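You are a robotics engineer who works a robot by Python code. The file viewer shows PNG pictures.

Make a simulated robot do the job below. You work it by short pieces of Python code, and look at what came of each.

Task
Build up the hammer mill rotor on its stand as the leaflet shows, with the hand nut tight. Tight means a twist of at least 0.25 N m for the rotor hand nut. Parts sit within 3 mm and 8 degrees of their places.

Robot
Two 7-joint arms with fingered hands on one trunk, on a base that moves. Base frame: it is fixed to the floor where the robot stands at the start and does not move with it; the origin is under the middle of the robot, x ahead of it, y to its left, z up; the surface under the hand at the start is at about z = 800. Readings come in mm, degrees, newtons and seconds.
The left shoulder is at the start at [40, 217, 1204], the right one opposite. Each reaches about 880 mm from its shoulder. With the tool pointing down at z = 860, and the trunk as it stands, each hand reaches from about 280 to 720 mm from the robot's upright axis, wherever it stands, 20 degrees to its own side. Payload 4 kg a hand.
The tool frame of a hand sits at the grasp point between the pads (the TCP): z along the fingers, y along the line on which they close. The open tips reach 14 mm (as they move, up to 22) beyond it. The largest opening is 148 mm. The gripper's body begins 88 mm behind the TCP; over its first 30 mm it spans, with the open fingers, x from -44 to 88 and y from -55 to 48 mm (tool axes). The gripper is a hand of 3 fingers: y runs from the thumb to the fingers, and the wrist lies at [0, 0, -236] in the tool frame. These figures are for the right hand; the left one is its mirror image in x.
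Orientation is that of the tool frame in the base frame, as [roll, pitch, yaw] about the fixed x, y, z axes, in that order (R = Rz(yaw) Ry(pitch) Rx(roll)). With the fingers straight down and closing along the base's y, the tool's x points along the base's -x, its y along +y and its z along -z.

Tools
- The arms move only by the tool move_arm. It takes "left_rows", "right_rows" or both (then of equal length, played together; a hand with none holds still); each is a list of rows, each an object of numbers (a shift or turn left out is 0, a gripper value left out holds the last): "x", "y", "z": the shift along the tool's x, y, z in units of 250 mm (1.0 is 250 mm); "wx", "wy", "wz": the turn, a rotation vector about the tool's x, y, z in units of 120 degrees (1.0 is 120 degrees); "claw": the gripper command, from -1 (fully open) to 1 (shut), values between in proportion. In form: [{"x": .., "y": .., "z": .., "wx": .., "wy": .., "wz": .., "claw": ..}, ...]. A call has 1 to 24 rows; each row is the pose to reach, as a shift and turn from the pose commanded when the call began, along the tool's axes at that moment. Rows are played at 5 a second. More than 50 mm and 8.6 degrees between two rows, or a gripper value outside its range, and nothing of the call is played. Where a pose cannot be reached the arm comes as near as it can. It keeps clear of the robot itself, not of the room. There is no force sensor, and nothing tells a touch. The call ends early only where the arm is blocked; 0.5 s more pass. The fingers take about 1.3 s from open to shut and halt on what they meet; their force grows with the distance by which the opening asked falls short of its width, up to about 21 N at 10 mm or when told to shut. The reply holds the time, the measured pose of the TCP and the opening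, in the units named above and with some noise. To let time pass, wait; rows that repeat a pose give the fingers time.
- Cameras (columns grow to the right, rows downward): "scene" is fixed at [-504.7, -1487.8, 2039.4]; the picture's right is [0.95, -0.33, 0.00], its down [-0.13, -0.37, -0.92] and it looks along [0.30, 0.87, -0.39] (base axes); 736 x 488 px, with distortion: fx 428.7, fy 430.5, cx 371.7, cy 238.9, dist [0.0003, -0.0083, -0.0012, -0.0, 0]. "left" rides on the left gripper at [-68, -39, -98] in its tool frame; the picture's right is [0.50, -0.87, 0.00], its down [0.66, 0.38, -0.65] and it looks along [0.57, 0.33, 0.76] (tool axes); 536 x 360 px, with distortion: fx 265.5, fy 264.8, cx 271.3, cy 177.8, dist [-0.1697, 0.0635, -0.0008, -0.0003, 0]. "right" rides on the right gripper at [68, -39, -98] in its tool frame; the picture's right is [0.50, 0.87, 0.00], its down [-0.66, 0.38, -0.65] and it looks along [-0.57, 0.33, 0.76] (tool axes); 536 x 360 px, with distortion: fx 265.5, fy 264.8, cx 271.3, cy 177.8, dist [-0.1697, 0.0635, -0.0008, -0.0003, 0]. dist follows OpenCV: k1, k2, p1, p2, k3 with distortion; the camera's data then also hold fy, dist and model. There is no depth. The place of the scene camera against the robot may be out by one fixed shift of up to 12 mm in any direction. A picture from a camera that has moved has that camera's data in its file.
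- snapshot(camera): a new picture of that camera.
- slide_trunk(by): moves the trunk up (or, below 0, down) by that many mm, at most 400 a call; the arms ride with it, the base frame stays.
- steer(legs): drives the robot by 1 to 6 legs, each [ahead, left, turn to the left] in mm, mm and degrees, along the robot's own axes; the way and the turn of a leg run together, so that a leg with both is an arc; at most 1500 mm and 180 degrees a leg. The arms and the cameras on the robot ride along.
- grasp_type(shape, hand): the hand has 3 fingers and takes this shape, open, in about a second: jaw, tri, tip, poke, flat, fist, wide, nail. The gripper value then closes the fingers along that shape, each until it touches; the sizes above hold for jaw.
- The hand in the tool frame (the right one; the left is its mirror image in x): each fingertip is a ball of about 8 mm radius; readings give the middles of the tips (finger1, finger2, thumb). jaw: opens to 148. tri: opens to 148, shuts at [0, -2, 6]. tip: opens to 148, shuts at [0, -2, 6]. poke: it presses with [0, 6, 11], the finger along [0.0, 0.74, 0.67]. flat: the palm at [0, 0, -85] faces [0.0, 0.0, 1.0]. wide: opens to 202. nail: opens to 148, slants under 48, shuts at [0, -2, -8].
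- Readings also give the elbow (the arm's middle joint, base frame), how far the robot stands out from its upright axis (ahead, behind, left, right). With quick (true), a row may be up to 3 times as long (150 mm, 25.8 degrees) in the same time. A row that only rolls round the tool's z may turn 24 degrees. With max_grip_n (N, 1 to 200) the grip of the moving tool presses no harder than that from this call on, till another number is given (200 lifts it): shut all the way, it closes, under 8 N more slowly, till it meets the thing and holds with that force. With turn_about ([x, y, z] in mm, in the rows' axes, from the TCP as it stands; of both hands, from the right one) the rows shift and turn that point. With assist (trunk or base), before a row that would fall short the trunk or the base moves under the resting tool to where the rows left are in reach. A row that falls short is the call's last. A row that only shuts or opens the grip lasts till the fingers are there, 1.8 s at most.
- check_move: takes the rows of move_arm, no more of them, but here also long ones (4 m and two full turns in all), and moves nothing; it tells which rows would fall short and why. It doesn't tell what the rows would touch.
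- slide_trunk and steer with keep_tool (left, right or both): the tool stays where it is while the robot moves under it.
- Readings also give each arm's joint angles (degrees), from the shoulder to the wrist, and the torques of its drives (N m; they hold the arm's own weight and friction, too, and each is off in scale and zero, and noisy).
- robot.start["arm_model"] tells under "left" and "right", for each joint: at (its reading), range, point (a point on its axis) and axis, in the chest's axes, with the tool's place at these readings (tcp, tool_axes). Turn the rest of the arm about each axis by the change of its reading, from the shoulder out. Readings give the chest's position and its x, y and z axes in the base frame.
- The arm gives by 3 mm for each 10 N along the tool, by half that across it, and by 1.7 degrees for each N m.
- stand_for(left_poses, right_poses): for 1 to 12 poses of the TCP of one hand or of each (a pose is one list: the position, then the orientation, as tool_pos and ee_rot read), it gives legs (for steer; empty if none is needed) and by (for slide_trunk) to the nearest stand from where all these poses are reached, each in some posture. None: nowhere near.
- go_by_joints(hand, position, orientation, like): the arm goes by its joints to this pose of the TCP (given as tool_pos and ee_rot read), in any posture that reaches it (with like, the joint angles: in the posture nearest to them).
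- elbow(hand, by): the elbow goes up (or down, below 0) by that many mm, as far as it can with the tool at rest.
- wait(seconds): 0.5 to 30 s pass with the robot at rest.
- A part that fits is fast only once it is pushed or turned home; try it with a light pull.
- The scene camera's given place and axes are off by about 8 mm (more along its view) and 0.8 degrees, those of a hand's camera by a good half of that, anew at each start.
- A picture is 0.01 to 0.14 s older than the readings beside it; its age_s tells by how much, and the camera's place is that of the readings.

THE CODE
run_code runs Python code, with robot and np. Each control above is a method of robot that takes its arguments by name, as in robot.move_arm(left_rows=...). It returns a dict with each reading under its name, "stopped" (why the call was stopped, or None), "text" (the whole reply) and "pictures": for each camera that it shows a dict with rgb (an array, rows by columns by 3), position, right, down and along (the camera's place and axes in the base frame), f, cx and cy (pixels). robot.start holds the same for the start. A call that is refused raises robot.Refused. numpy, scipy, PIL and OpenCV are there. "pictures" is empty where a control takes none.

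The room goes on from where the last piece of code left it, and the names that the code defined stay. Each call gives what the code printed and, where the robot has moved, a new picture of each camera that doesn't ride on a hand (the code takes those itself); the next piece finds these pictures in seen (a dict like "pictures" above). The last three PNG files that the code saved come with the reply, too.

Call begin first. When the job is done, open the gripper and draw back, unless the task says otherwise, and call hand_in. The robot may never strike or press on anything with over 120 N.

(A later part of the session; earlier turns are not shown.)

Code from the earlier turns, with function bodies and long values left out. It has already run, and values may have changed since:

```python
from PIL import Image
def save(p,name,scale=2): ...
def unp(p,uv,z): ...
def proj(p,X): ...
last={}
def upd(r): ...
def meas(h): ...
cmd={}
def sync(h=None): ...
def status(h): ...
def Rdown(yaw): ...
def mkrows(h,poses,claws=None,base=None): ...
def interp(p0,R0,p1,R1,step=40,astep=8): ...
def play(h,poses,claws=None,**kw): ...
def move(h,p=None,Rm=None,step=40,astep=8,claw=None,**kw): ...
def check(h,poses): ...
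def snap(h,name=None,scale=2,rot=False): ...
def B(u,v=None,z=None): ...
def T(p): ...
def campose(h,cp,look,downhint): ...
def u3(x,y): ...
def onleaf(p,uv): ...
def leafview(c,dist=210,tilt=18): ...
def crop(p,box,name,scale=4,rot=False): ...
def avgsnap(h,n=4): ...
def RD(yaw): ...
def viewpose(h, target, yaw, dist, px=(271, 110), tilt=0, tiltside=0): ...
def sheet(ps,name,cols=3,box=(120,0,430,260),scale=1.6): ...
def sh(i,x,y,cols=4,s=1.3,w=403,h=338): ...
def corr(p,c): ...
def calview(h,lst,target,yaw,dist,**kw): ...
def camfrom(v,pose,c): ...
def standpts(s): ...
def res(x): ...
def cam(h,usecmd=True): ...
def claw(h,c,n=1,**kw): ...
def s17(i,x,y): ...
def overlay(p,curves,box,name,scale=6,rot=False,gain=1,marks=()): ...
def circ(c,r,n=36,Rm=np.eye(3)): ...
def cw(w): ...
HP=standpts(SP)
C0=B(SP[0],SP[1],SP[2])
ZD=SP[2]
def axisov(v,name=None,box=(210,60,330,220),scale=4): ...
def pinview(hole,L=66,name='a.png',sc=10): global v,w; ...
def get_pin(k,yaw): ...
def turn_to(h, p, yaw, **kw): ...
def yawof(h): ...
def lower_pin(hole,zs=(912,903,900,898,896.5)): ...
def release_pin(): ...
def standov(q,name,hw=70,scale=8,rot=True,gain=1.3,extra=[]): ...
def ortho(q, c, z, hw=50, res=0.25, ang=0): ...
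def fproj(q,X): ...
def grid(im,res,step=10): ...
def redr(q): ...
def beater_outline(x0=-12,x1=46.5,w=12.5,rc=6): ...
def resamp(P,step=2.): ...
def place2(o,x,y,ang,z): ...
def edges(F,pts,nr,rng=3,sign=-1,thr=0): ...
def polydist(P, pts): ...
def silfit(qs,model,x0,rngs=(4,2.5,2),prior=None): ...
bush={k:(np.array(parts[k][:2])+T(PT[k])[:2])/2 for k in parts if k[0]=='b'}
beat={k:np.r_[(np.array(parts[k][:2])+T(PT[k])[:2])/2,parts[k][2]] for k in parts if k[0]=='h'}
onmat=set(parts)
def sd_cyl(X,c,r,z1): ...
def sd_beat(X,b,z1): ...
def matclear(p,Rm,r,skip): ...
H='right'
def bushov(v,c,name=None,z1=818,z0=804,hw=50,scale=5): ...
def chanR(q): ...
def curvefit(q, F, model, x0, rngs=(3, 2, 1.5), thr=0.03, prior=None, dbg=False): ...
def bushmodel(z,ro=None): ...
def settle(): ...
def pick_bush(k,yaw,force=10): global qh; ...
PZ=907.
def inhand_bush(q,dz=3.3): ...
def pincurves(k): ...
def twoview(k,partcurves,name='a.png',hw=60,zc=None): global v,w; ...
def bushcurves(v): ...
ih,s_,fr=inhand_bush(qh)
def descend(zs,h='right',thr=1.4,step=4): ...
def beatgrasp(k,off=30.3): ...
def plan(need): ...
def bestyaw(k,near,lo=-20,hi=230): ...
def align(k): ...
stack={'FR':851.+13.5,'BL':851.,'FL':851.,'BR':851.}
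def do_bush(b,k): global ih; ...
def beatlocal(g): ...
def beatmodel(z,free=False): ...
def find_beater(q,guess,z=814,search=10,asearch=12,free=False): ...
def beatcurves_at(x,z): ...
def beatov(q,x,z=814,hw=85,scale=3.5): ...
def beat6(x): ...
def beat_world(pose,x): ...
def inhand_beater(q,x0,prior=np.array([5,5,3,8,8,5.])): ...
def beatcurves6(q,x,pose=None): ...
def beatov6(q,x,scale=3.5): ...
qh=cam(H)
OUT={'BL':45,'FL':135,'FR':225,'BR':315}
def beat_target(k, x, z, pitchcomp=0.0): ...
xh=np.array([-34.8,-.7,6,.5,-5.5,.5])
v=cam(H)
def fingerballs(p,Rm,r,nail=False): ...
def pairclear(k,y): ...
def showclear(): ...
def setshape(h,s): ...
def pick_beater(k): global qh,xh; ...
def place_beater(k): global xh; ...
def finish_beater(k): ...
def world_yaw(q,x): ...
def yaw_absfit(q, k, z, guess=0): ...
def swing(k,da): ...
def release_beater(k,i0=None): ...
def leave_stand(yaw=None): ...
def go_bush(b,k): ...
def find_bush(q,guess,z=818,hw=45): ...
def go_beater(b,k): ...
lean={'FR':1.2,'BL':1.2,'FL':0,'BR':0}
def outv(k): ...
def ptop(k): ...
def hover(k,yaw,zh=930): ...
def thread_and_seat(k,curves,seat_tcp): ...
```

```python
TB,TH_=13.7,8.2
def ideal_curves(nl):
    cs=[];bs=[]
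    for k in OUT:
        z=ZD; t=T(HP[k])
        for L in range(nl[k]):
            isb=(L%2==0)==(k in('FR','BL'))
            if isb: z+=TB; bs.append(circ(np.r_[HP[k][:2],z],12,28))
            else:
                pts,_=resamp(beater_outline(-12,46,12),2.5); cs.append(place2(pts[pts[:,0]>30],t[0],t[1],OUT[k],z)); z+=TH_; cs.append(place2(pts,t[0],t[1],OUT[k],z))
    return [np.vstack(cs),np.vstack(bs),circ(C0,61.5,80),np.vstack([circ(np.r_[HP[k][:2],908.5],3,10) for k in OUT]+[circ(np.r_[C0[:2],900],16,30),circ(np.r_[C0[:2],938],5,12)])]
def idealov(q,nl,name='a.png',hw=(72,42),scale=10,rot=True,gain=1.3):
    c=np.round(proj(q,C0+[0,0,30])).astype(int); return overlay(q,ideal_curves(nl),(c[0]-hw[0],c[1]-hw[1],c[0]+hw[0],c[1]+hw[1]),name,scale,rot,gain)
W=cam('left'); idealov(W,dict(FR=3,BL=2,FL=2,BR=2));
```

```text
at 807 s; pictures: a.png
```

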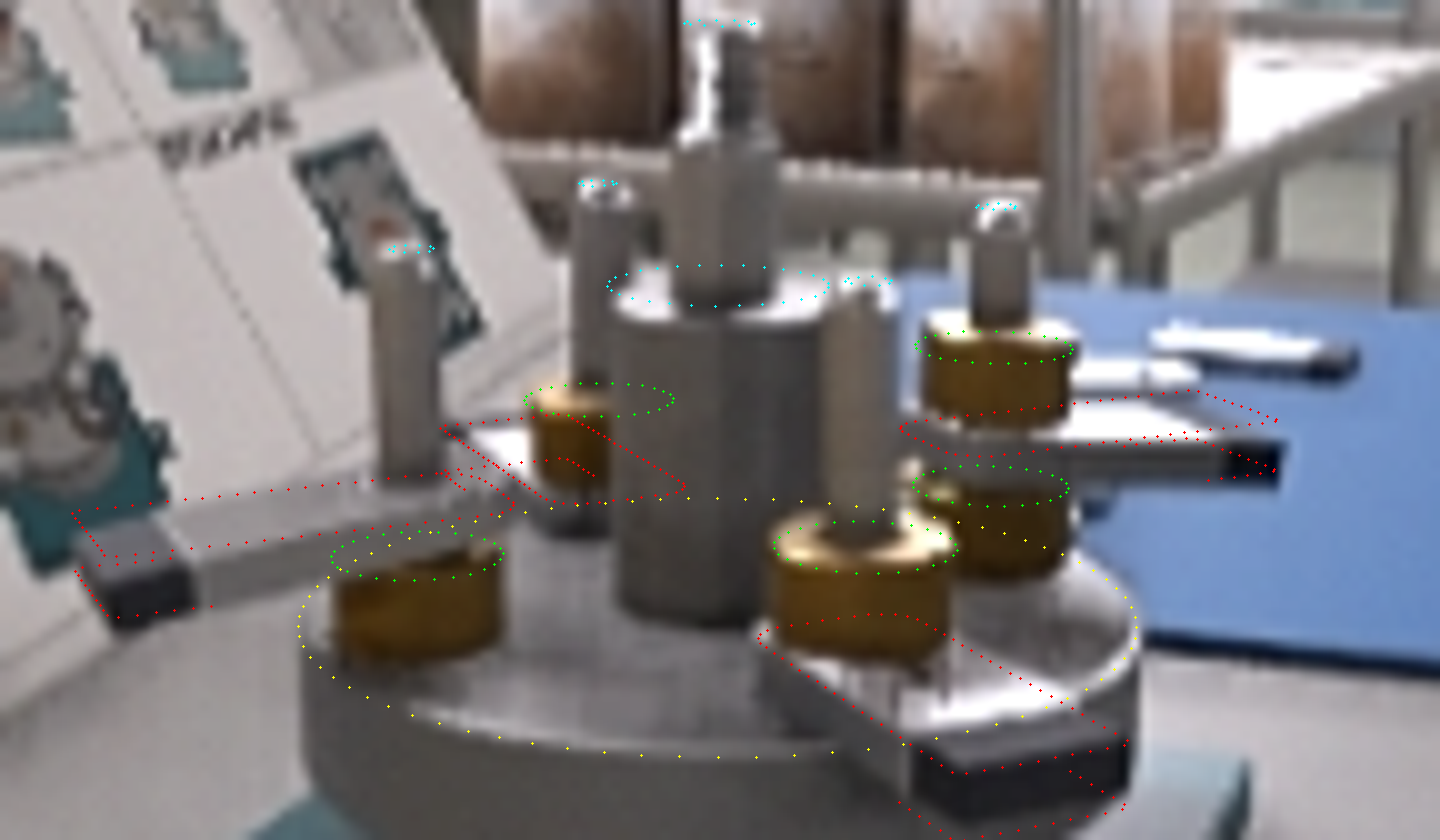

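```python
OPENB=32
def pick_bush(k,yaw,force=10):
    turn_to(H,B(np.r_[bush[k],max(880,cmd[H][0][2])]),yaw,claw=cw(OPENB))
    move(H,B(np.r_[bush[k],843]),step=25); settle()
    q=cam(H); x,s_,fr=find_bush(q,bush[k]); print('seen',k,x,round(s_,2),round(fr,2),'moved',x[:2]-bush[k])
    if s_<.6 or fr<.6 or np.linalg.norm(x[:2]-bush[k])>4:
        save(q,'a.png',2); print('NOT WHERE EXPECTED'); return False
    bush[k]=x[:2]; err=T(q['tool'][0])-T(cmd[H][0])
    move(H,B(np.r_[x[:2]-err[:2]*.7,821.0]),step=8); settle()
    q1=cam(H); x1,s_,fr=find_bush(q1,bush[k],hw=25); d=x1[:2]-T(q1['tool'][0])[:2]; print('at depth',d,round(fr,2),q1['tool'][0][2].round(1))
    if s_<.5 or np.linalg.norm(d)>4 or q1['tool'][0][2]>823.5: save(q1,'a.png',2); print('NOT CENTRED'); return False
    claw(H,cw(27)); claw(H,1,max_grip_n=force); settle()
    move(H,cmd[H][0]+[0,0,24],step=8); settle(); print('open',last['right_opening'])
    global qh
    qh=cam(H); tp=qh['tool'][0]
    Image.fromarray(np.hstack([bushov(q1,B(np.r_[x1[:2],0])),bushov(qh,tp,None,tp[2]-3.3,tp[2]-17.3)])).save('a.png')
    if last['right_opening']<17: print('EMPTY'); return False
    onmat.discard(k); return True
def descend(zs,h='right',thr=1.4,step=4):
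    t0=None
    for z in zs:
        ok=move(h,np.r_[cmd[h][0][:2],z],step=step); settle(); q=cam(h,False); tq=np.array(last[h+'_joint torques']); m=tq[0]+tq[2]
        lag=q['tool'][0][2]-z
        if t0 is None: t0=m
        print('(%.1f %.1f %.1f)'%(z,lag,m-t0),end=' ')
        if not ok or (m-t0<-thr and lag>.5) or lag>3.8: print('contact'); return z
        t0=.5*t0+.5*m if m-t0>-.6 else t0
    print(); return None
print(go_bush('b0','BL'))
```

```text
b0 yaw 140 clear 2.1
seen b0 [ 658.16 -138.12   12.32    5.09] 0.89 0.96 moved [-0.59 -0.27]
at depth [-0.25 -0.65] 0.97 821.3
open 25.9
in hand [-2.   -0.18  3.3 ] 0.86 0.9
align [ 0.34 -0.59]
(927.0 1.7 0.0) (921.0 1.6 0.0) (917.0 1.1 -0.1) (912.0 0.4 0.6) 
(905.0 0.6 0.0) (897.0 1.9 -0.5) (892.0 2.6 0.6) (890.0 1.2 -0.0) (888.5 1.1 -0.4) (887.0 1.2 0.0) (886.0 1.3 -0.5) 
True
at 844 s; pictures: scene, a.png
```

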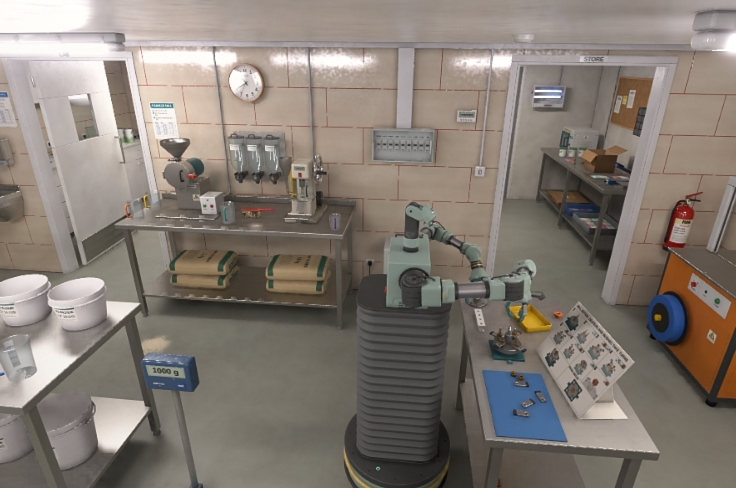

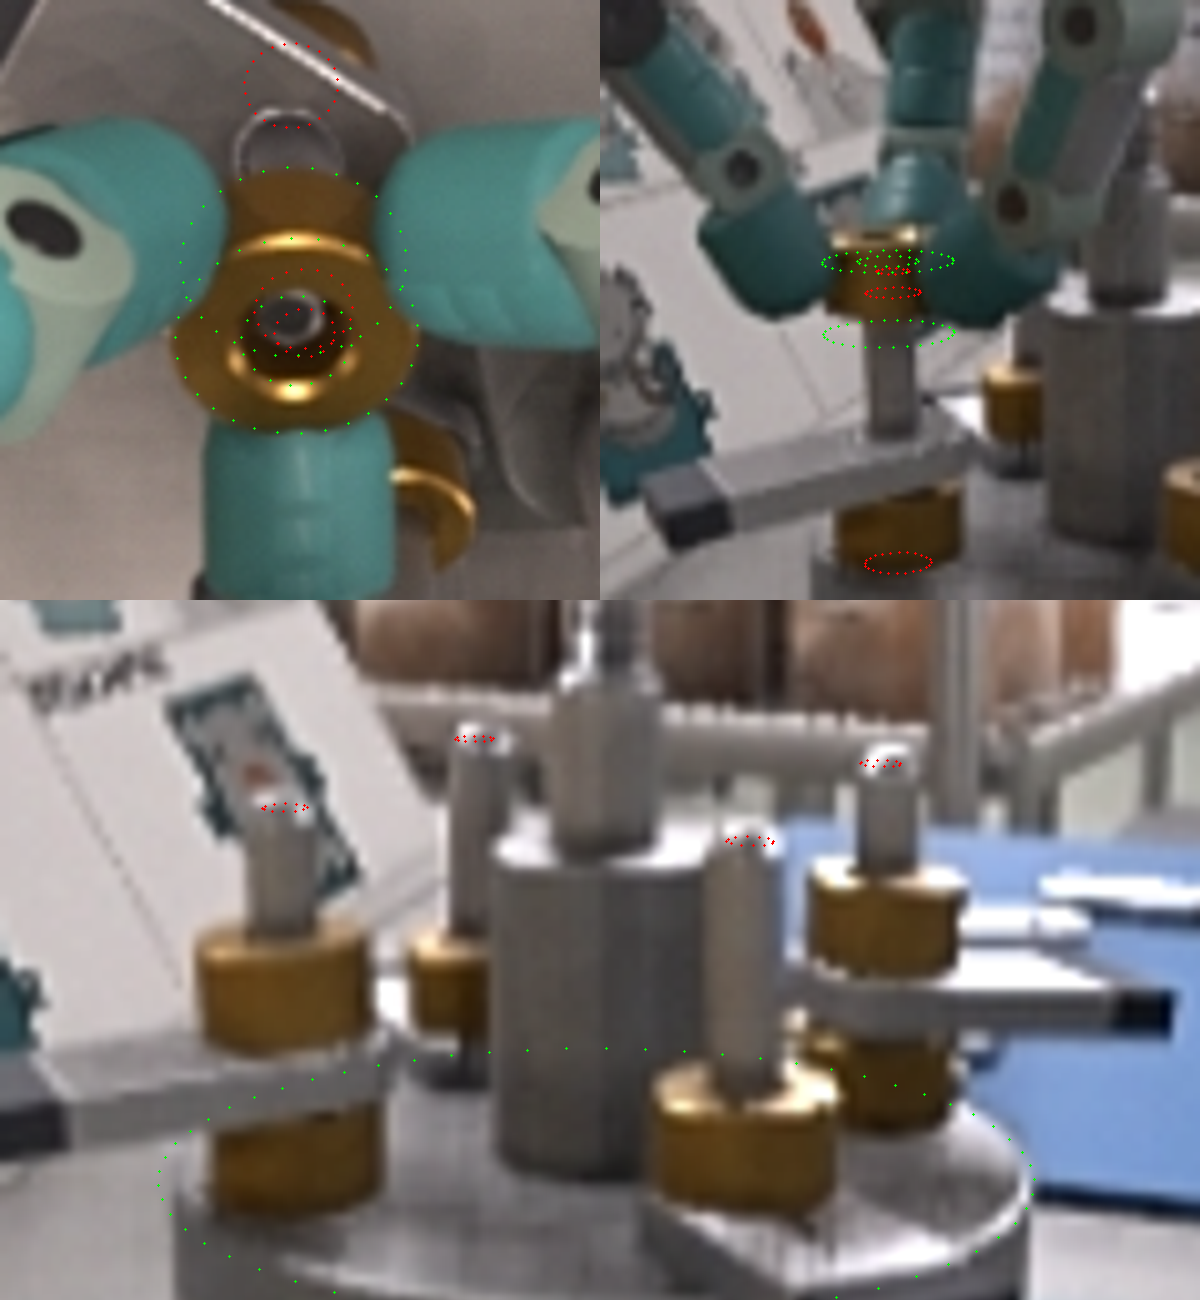

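```python
leave_stand(); k='h1'; p,y=beatgrasp(k,31)
turn_to(H,np.r_[p[:2],900],y,claw=cw(38)); move(H,np.r_[p[:2],843],step=25); settle()
q=cam(H); x,s_,fr=find_beater(q,beat[k]); print(x,s_,fr,x-beat[k]); i0=beatov(q,x)
if s_>.7 and np.linalg.norm(x[:2]-beat[k][:2])<4:
    beat[k]=x; p,y=beatgrasp(k,31); err=q['tool'][0]-cmd[H][0]
    move(H,np.r_[p[:2]-.7*err[:2],828],RD(y),step=8); print(descend([825,822.5,821]))
    claw(H,cw(33)); claw(H,1,max_grip_n=3); settle(); print(last['right_opening'])
    d=np.array([3,28.]); move(H,cmd[H][0]+B(np.r_[d,0]),step=4); settle()
    claw(H,cw(38)); move(H,np.r_[cmd[H][0][:2],843],step=8); settle()
    q=cam(H); x,s_,fr=find_beater(q,beat[k]+np.r_[d,0]); print(x,s_,fr); beat[k]=x
    Image.fromarray(np.hstack([i0,beatov(q,x)])).save('a.png'); move(H,np.r_[cmd[H][0][:2],930]); showclear()
```

```text
[ 712.54 -174.72  101.22] 0.990509417768704 1.0 [ 0.5   0.57 -0.56]
(825.0 0.0 0.0) (822.5 0.7 0.0) (821.0 0.8 0.3) 
None
27.2
[ 716.73 -151.53  102.16] 0.9931938264370599 1.0
b3 110 {'b4': 6, 'h0': 4}
b4 60 {'b3': 7, 'h0': 2}
h0 -30 {'b4': -8, 'h1': 5, 'b3': -5}
h1 72 {}
h2 3 {'h1': -1}
h4 143 {'h2': -8}
at 863 s; pictures: scene, a.png
```

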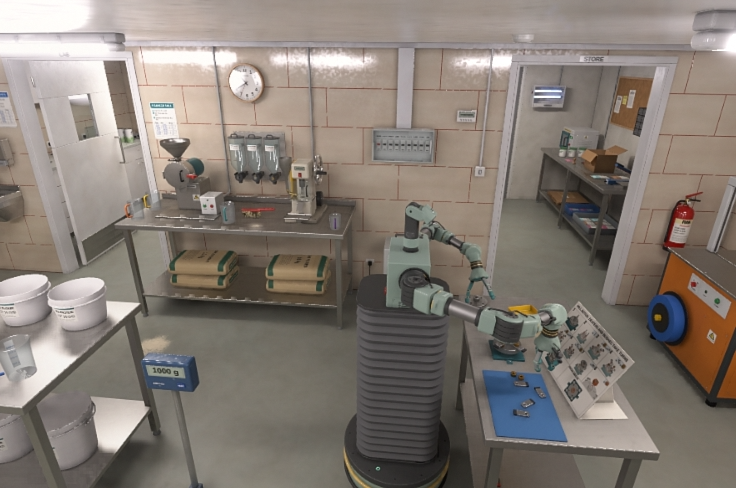

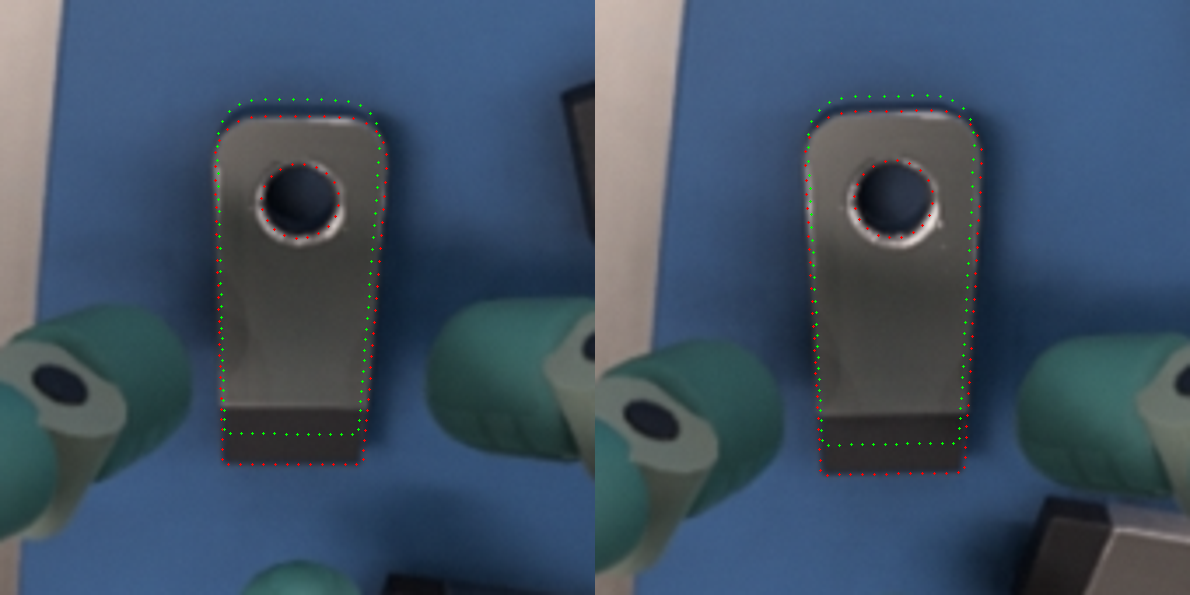

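```python
if pick_beater('h1'):
    move(H,np.r_[cmd[H][0][:2],965],step=20); turn_to(H,B(610,-40,965),90,step=25); print(place_beater('FL'))
```

```text
seen h1 [ 715.88 -151.63  102.24] 0.99 1.0 moved [-0.84 -0.1   0.08]
(816.0 1.0 0.0) (810.0 0.3 -0.1) (807.0 0.1 0.1) (805.0 1.6 0.0) 
at depth [-32.29  -0.44  10.13   0.35   1.13  -0.69] 0.99
open 26.4 in hand [-33.98  -1.6    8.3    1.74  -1.58   0.33] 0.84
in hand now [-34.85  -1.65   9.5    0.67  -0.57   0.78] 0.68 26.3
align [ 0.51 -0.5 ]
(913.0 1.4 0.0) (909.0 1.3 -0.4) (906.0 1.0 -0.2) (903.0 1.6 0.0) 
threaded [-33.65  -1.19  11.48  -0.57   6.56   0.9 ] 0.65
CONTACT AT PIN TOP?
False
at 893 s; pictures: scene, a.png
```

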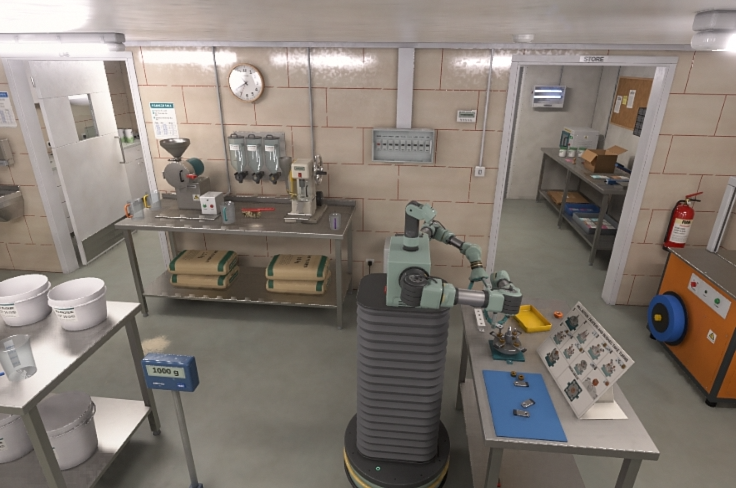

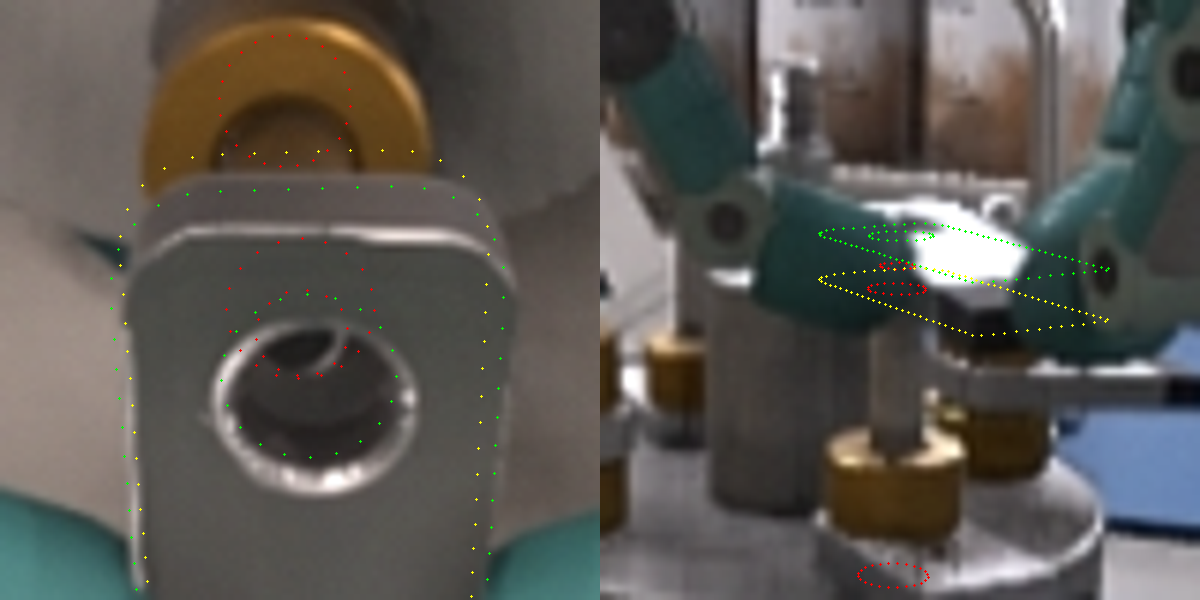

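```python
k='FL'; rt=v['right']*[1,1,0]
move(H,cmd[H][0]-outv(k)*1.5-rt*.7+[0,0,1.5]); settle()
i0=twoview(k,lambda v:beatcurves6(v,xh),None,hw=50); print(inhand_beater(v,xh+[0,0,2,0,5,0],prior=np.array([3,3,3,4,8,3.])))
Image.fromarray(i0).save('a.png')
```

```text
(array([-33.36,  -0.91,  10.72,  -1.44,   5.98,   0.22]), 0.6379310344827587)
at 894 s; pictures: scene, a.png
```

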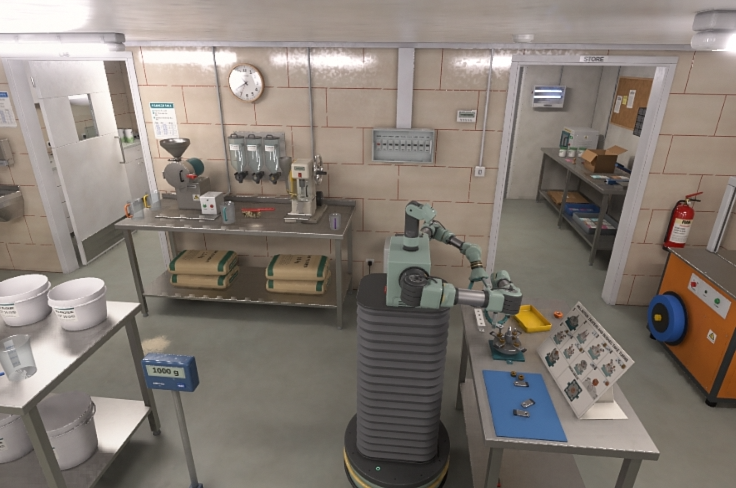

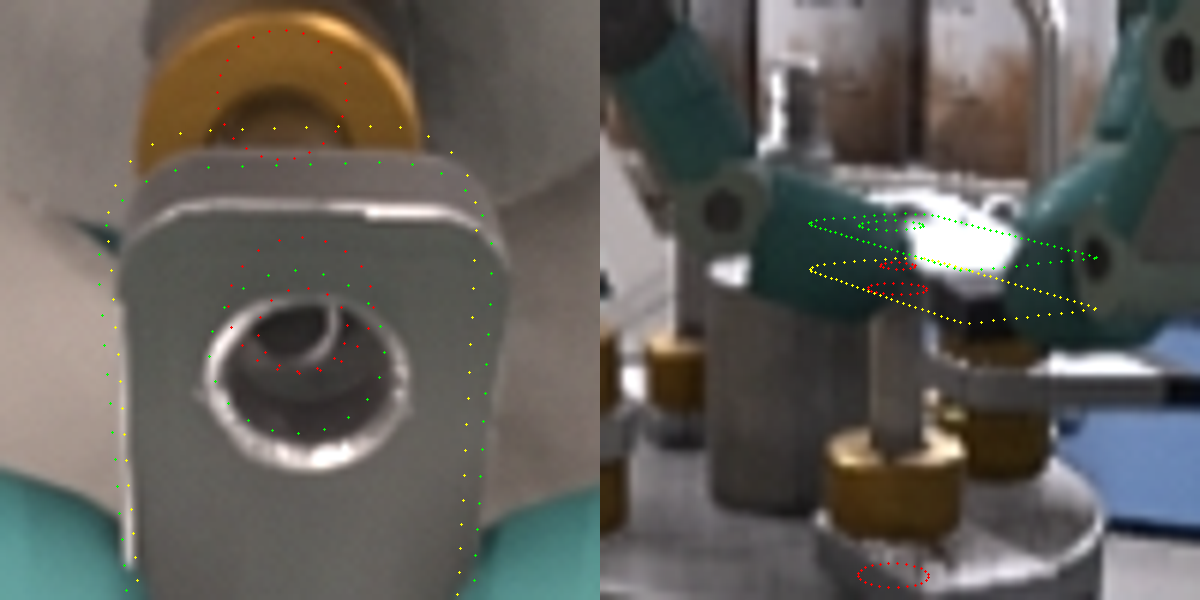

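```python
def tv_px(v,k,x,y,hw=50,zc=None):
    c=np.round(proj(v,np.r_[HP[k][:2],zc or PZ-5])).astype(int); s=600/(2*hw); return np.array([c[0]-hw+(x+.5)/s-.5,c[1]-hw+(y+.5)/s-.5])
pt=unp(v,tv_px(v,k,292,335),908.5); print('pin top',T(pt)-T(HP[k]))
xh,fr=inhand_beater(v,np.array([-33.4,-.9,11,-1.4,6,0.]),prior=np.array([3,3,1,4,8,3.])); print(xh,fr)
c,Rb=beat_world(v['tool'],xh); print('hole top',T(c)-T(HP[k]),'bottom',T(c-Rb[:,2]*7)-T(HP[k])); err=v['tool'][0]-cmd[H][0]
move(H,cmd[H][0]+[0,0,5])
p,Rm=beat_target(k,xh,0,1.0); c0,_=beat_world((np.zeros(3),Rm),xh); p[2]=920-c0[2]; p[:2]+=(pt-HP[k])[:2]-err[:2]
move(H,p,Rm,astep=3); settle()
i0=twoview(k,lambda v:beatcurves6(v,xh),None,hw=50); print(inhand_beater(v,xh,prior=np.array([3,3,1,4,8,3.])))
move(H,cmd[H][0]-[0,0,4]); settle()
i1=twoview(k,lambda v:beatcurves6(v,xh),None,hw=50); print(inhand_beater(v,xh,prior=np.array([3,3,1,4,8,3.])))
Image.fromarray(np.vstack([i0,i1])).save('a.png'); status(H)
```

```text
pin top [ 0.74  0.3  57.35]
[-33.43  -0.91  10.88  -1.26   6.1    0.34] 0.6293103448275862
hole top [ 0.52 -0.63 65.32] bottom [ 0.99 -1.21 58.36]
(array([-33.62,  -0.93,  11.31,  -1.17,   6.36,   0.79]), 0.6206896551724138)
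(array([-33.65,  -0.92,  11.34,  -1.19,   6.36,   0.51]), 0.6206896551724138)
right pos [605.1 -58.8 909.9] rot [176.8   5.5 -98.8] open 26.0 stopped None t 897.9 q [  82.9    2.9  -95.8   89.1 -121.1   95.1   41.8]
at 898 s; pictures: scene, a.png
```

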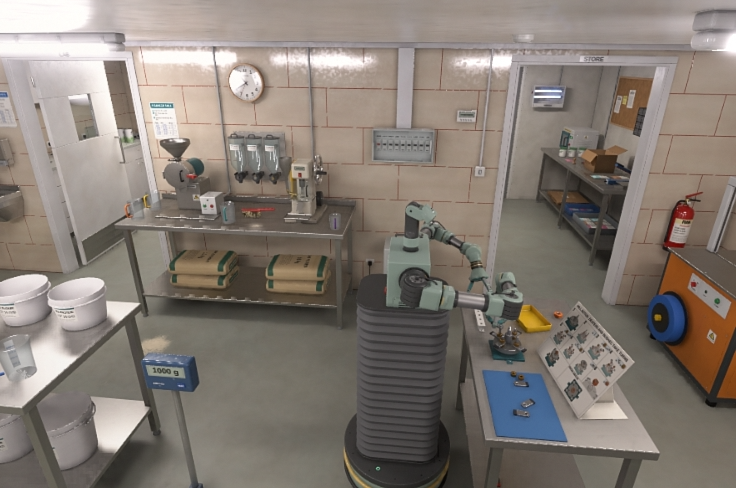

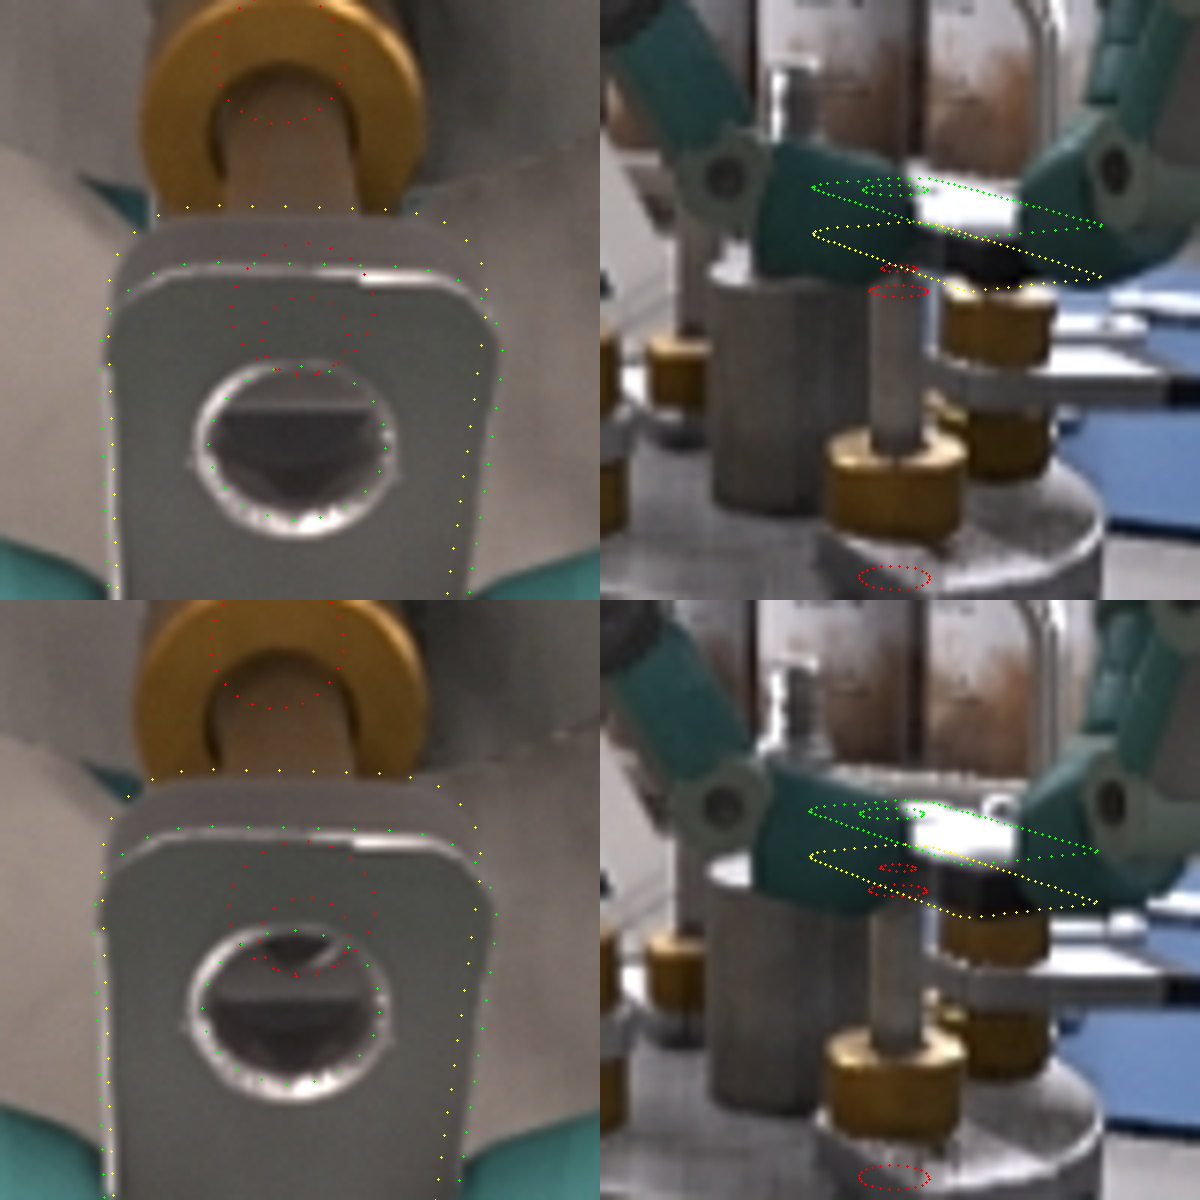

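```python
ims=[]; xh=np.array([-33.65,-.92,11.3,-1.2,6.4,.5])
for i in range(5):
    move(H,cmd[H][0]-[0,0,2]); settle(); im=twoview(k,lambda v:beatcurves6(v,xh),None,hw=50); x2,fr=inhand_beater(v,xh,prior=np.array([3,3,3,4,8,3.])); print(v['tool'][0][2].round(1),x2); ims.append(im[200:560,120:460])
    if x2[4]-xh[4]>2.5: break
Image.fromarray(np.hstack(ims)).save('a.png')
```

```text
907.7 [-33.47  -0.94  11.02  -1.24   6.25   0.44]
905.3 [-33.3   -0.9   11.63  -1.33   7.69  -0.21]
902.8 [-33.31  -0.9   10.94  -1.45   6.59  -0.04]
901.5 [-33.62  -0.77  11.89  -1.62   7.5    0.14]
898.8 [-33.96  -0.68  12.95  -2.02   8.26  -0.55]
at 903 s; pictures: scene, a.png
```

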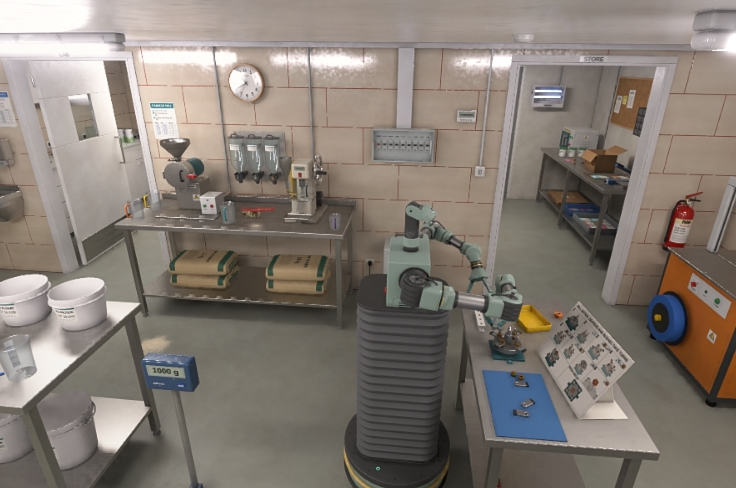

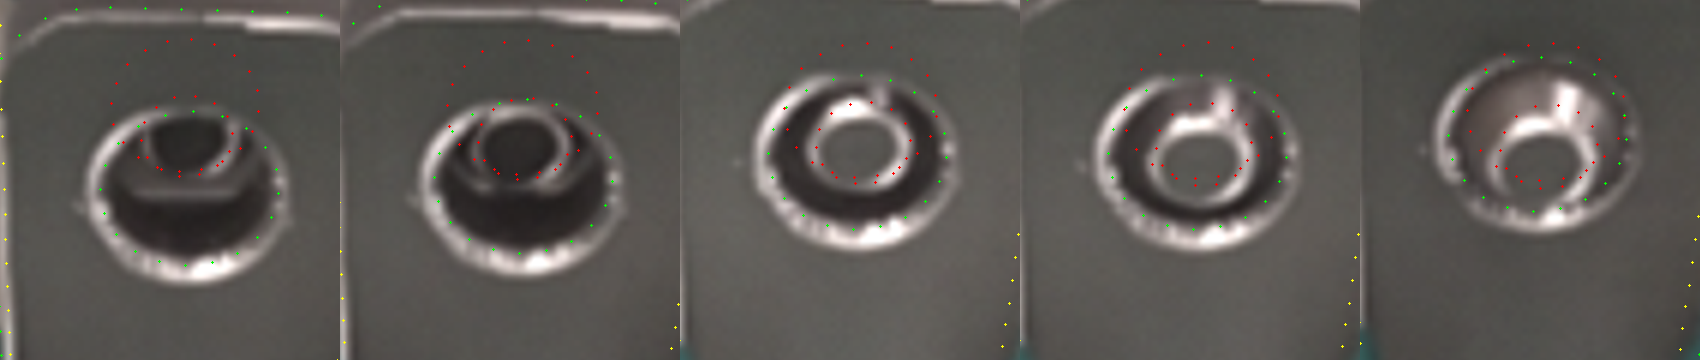

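```python
good=True
for z in(894,888,882,877,874.5):
    r=descend([z]); q=cam(H); x2,fr=inhand_beater(q,xh,prior=np.array([3,3,3,4,8,3.])); print(x2,round(fr,2))
    if x2[4]-xh[4]>5 or r is not None: good=False; break
i0=twoview(k,lambda v:beatcurves6(v,xh),None,hw=60,zc=885)
if good: print(release_beater(k,i0)); lean[k]=1.2
else: Image.fromarray(i0).save('a.png')
```

```text
(894.0 1.3 0.0) 
[-33.67  -0.8   11.92  -1.43   7.37   0.18] 0.48
(888.0 0.3 0.0) 
[-30.78  -0.82   5.52  -1.31   4.64  -0.36] 0.58
(882.0 0.6 0.0) 
[-33.96  -0.27  12.89  -2.3    9.63  -0.93] 0.52
(877.0 0.2 0.0) 
[-31.    -1.     4.99  -0.65   4.23  -0.87] 0.57
(874.5 0.3 0.0) 
[-32.98  -0.05  13.16  -2.67  12.56  -1.5 ] 0.53
at 910 s; pictures: scene, a.png
```

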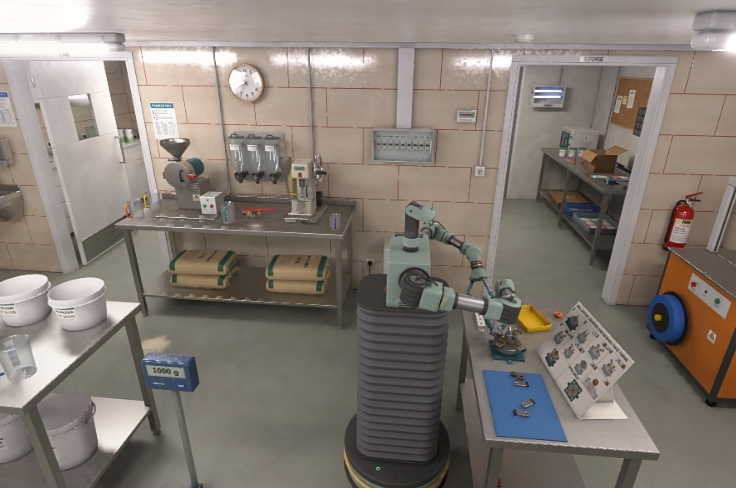

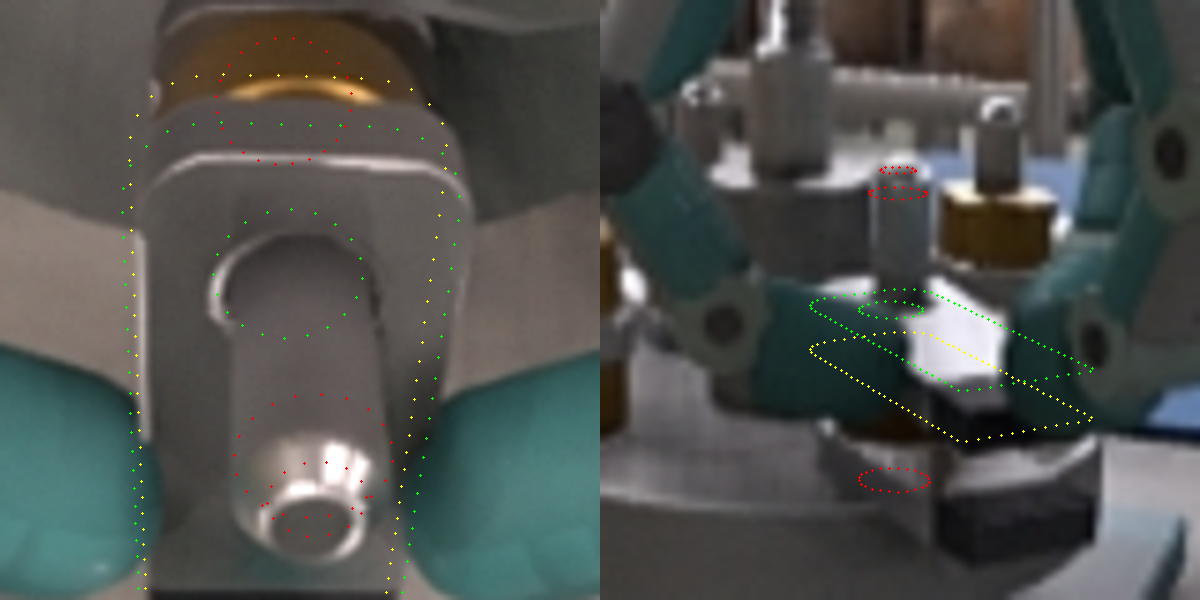

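```python
print(release_beater(k)); lean[k]=1.2
move(H,None,RD(105)); W=cam('left'); idealov(W,dict(FR=3,BL=3,FL=3,BR=2),'b.png');
```

```text
held yaw -1.5 0.75
after swing (np.float64(-0.75), np.float64(0.75))
lies (np.float64(-0.25), np.float64(1.0))
True
at 918 s; pictures: scene, a.png, b.png
```

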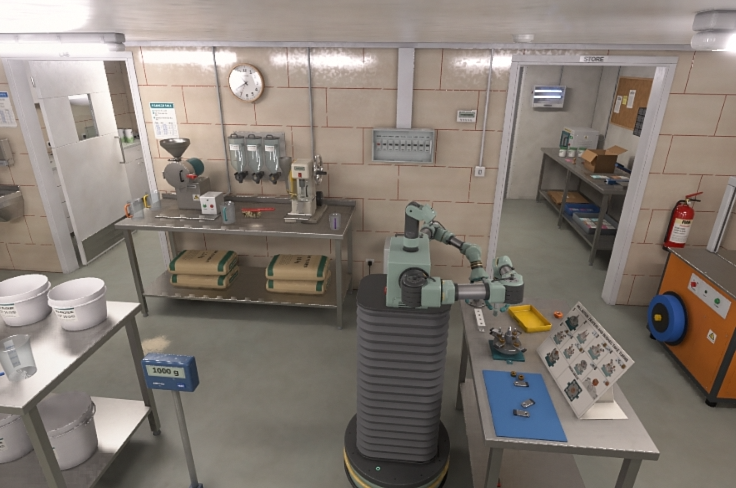

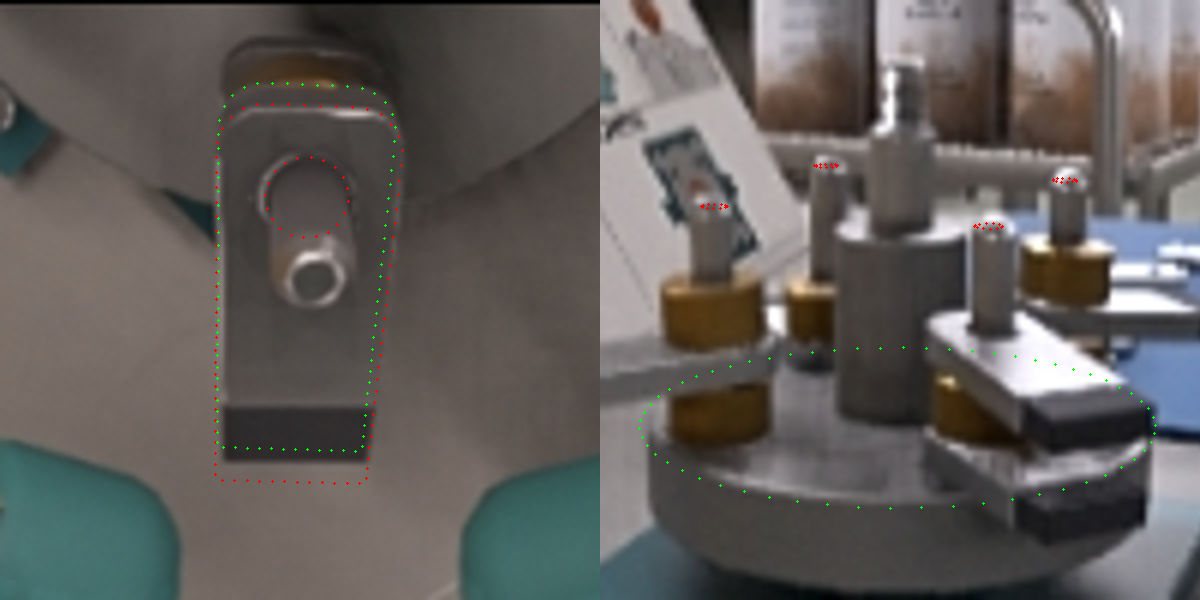

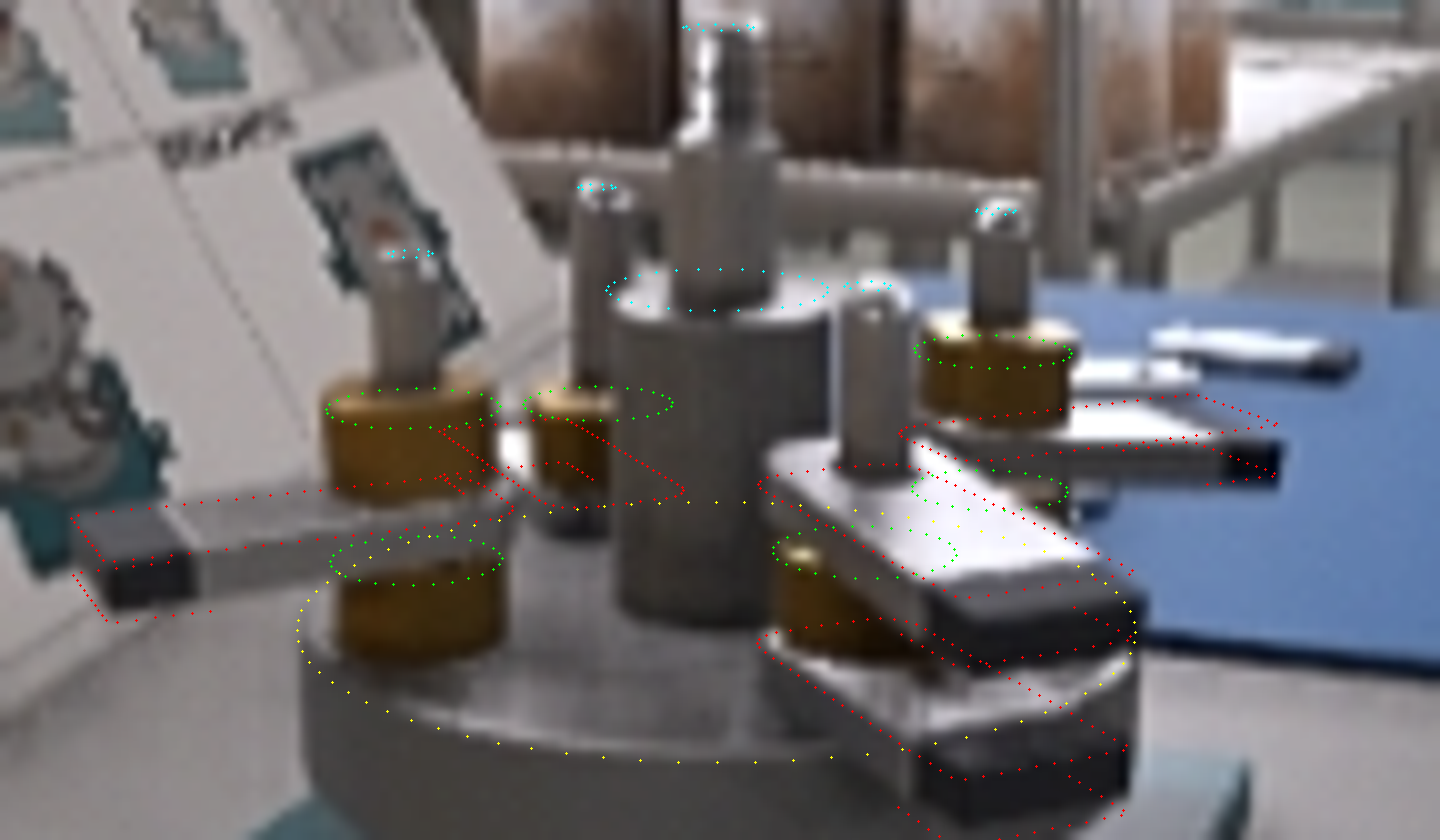

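```python
def hover_beater(k):
    global xh
    move(H,np.r_[cmd[H][0][:2],965],step=20)
    y=OUT[k]-30-xh[3]; turn_to(H,B(610,-40,965),(yawof(H)+y)/2,step=25)
    p,Rm=beat_target(k,xh,965); p=p+outv(k)*lean[k]
    turn_to(H,p,y,step=25); move(H,np.r_[p[:2],925],step=12); move(H,np.r_[p[:2],916],step=5); settle()
    q=cam(H); x2,fr=inhand_beater(q,xh,prior=np.array([3,3,1,4,3,3.])); print('in hand now',x2,round(fr,2),last['right_opening'])
    if last['right_opening']<20 or np.linalg.norm((x2-xh)[:2])>2.2: twoview(k,lambda v:beatcurves6(v,xh),hw=50); print('SHIFTED'); return False
    xh=(xh+x2)/2
    move(H,np.r_[p[:2],910],step=3); settle(); twoview(k,lambda v:beatcurves6(v,xh),hw=35)
    c,Rb=beat_world(v['tool'],xh); print('hole bottom - nominal pin',T(c-Rb[:,2]*7)-T(HP[k])); return True
leave_stand()
if pick_beater('h2'): hover_beater('BR')
```

```text
seen h2 [ 633.14 -212.38   33.45] 1.0 1.0 moved [ 0.01 -0.73  0.64]
(816.0 0.4 0.0) (810.0 0.8 -0.4) (807.0 -0.5 -0.1) (805.0 1.0 -1.3) 
at depth [-30.99   1.28   9.03   0.11   0.36   0.63] 0.91
open 25.6 in hand [-33.85  -0.49   5.04   1.    -4.54   0.99] 0.85
in hand now [-35.74  -1.11   8.15   1.11  -3.36   1.18] 0.46 26.0
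hole bottom - nominal pin [-1.28  1.43 58.98]
at 950 s; pictures: scene, a.png
```

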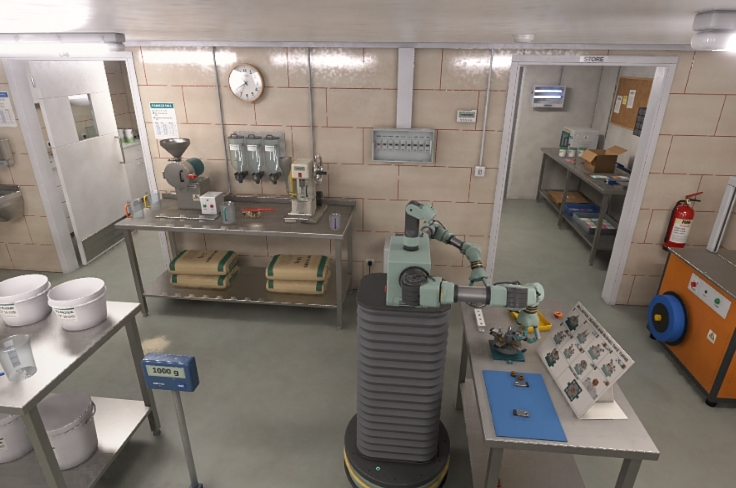

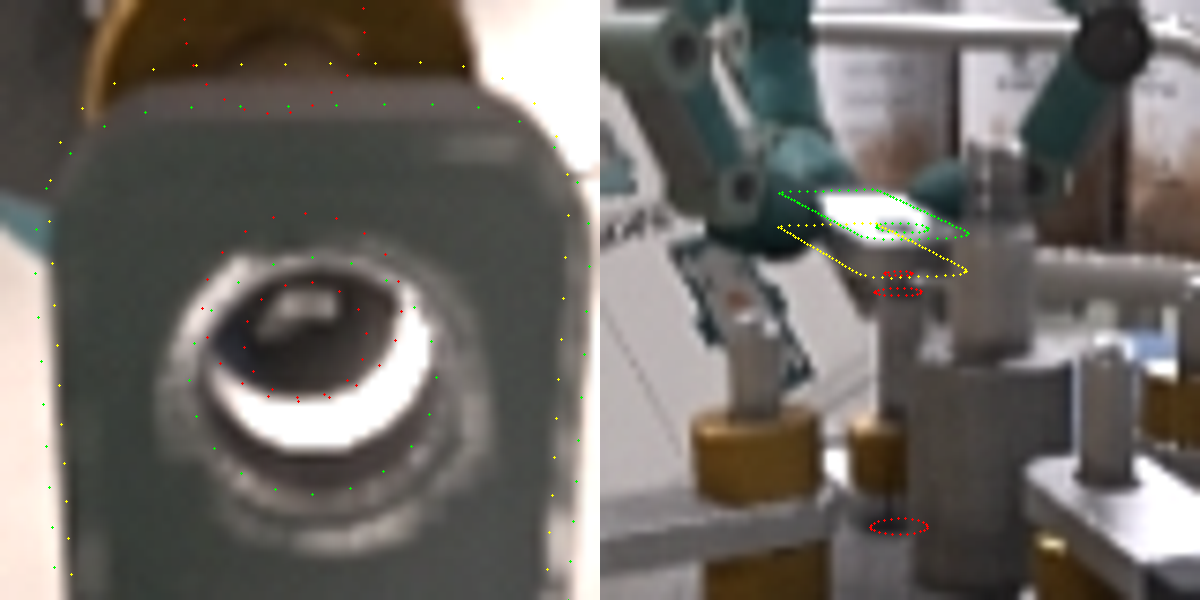

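```python
def thread_beater(k,dout,dright):
    rt=v['right']*[1,1,0]; move(H,cmd[H][0]+outv(k)*dout+rt*dright); ims=[]; good=True
    x0,fr=inhand_beater(cam(H),xh,prior=np.array([3,3,1,4,8,3.])); z0=cmd[H][0][2]
    for z in np.arange(z0-2,900,-2):
        move(H,np.r_[cmd[H][0][:2],z]); settle(); im=twoview(k,lambda v:beatcurves6(v,xh),None,hw=50); x2,fr=inhand_beater(v,x0,prior=np.array([3,3,2,4,8,3.])); print(z,x2); ims.append(im[170:530,130:470])
        if x2[4]-x0[4]>4.5: good=False; break
    Image.fromarray(np.hstack(ims[-4:])).save('b.png')
    if not good: print('CAUGHT'); return False
    s0=stack[k]+.5
    z=descend([z for z in np.arange(899,s0+5,-6)]+[s0+4,s0+2,s0+.5],step=6,thr=1.8)
    if z is not None and z>s0+4.5: twoview(k,lambda v:beatcurves6(v,xh),zc=z); print('EARLY CONTACT'); return False
    r=release_beater(k); lean[k]=1.2; return r
print(thread_beater('BR',.9,-.4))
```

```text
908.0 [-35.65  -0.88   8.83   0.92  -1.89   0.5 ]
906.0 [-35.02  -0.69   8.05   0.79  -1.77   0.89]
904.0 [-36.19  -0.76   9.76   0.38  -1.51   0.26]
902.0 [-36.25  -0.75   9.97   0.41  -1.16  -0.02]
(899.0 -0.8 0.0) (893.0 1.0 -0.0) (887.0 2.0 -0.1) (881.0 1.1 -0.3) (877.5 1.2 0.2) (875.5 1.7 0.1) (874.0 1.1 -0.6) 
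held yaw -0.5 -0.5
lies (np.float64(-1.75), np.float64(-0.75))
True
at 969 s; pictures: scene, b.png, a.png
```

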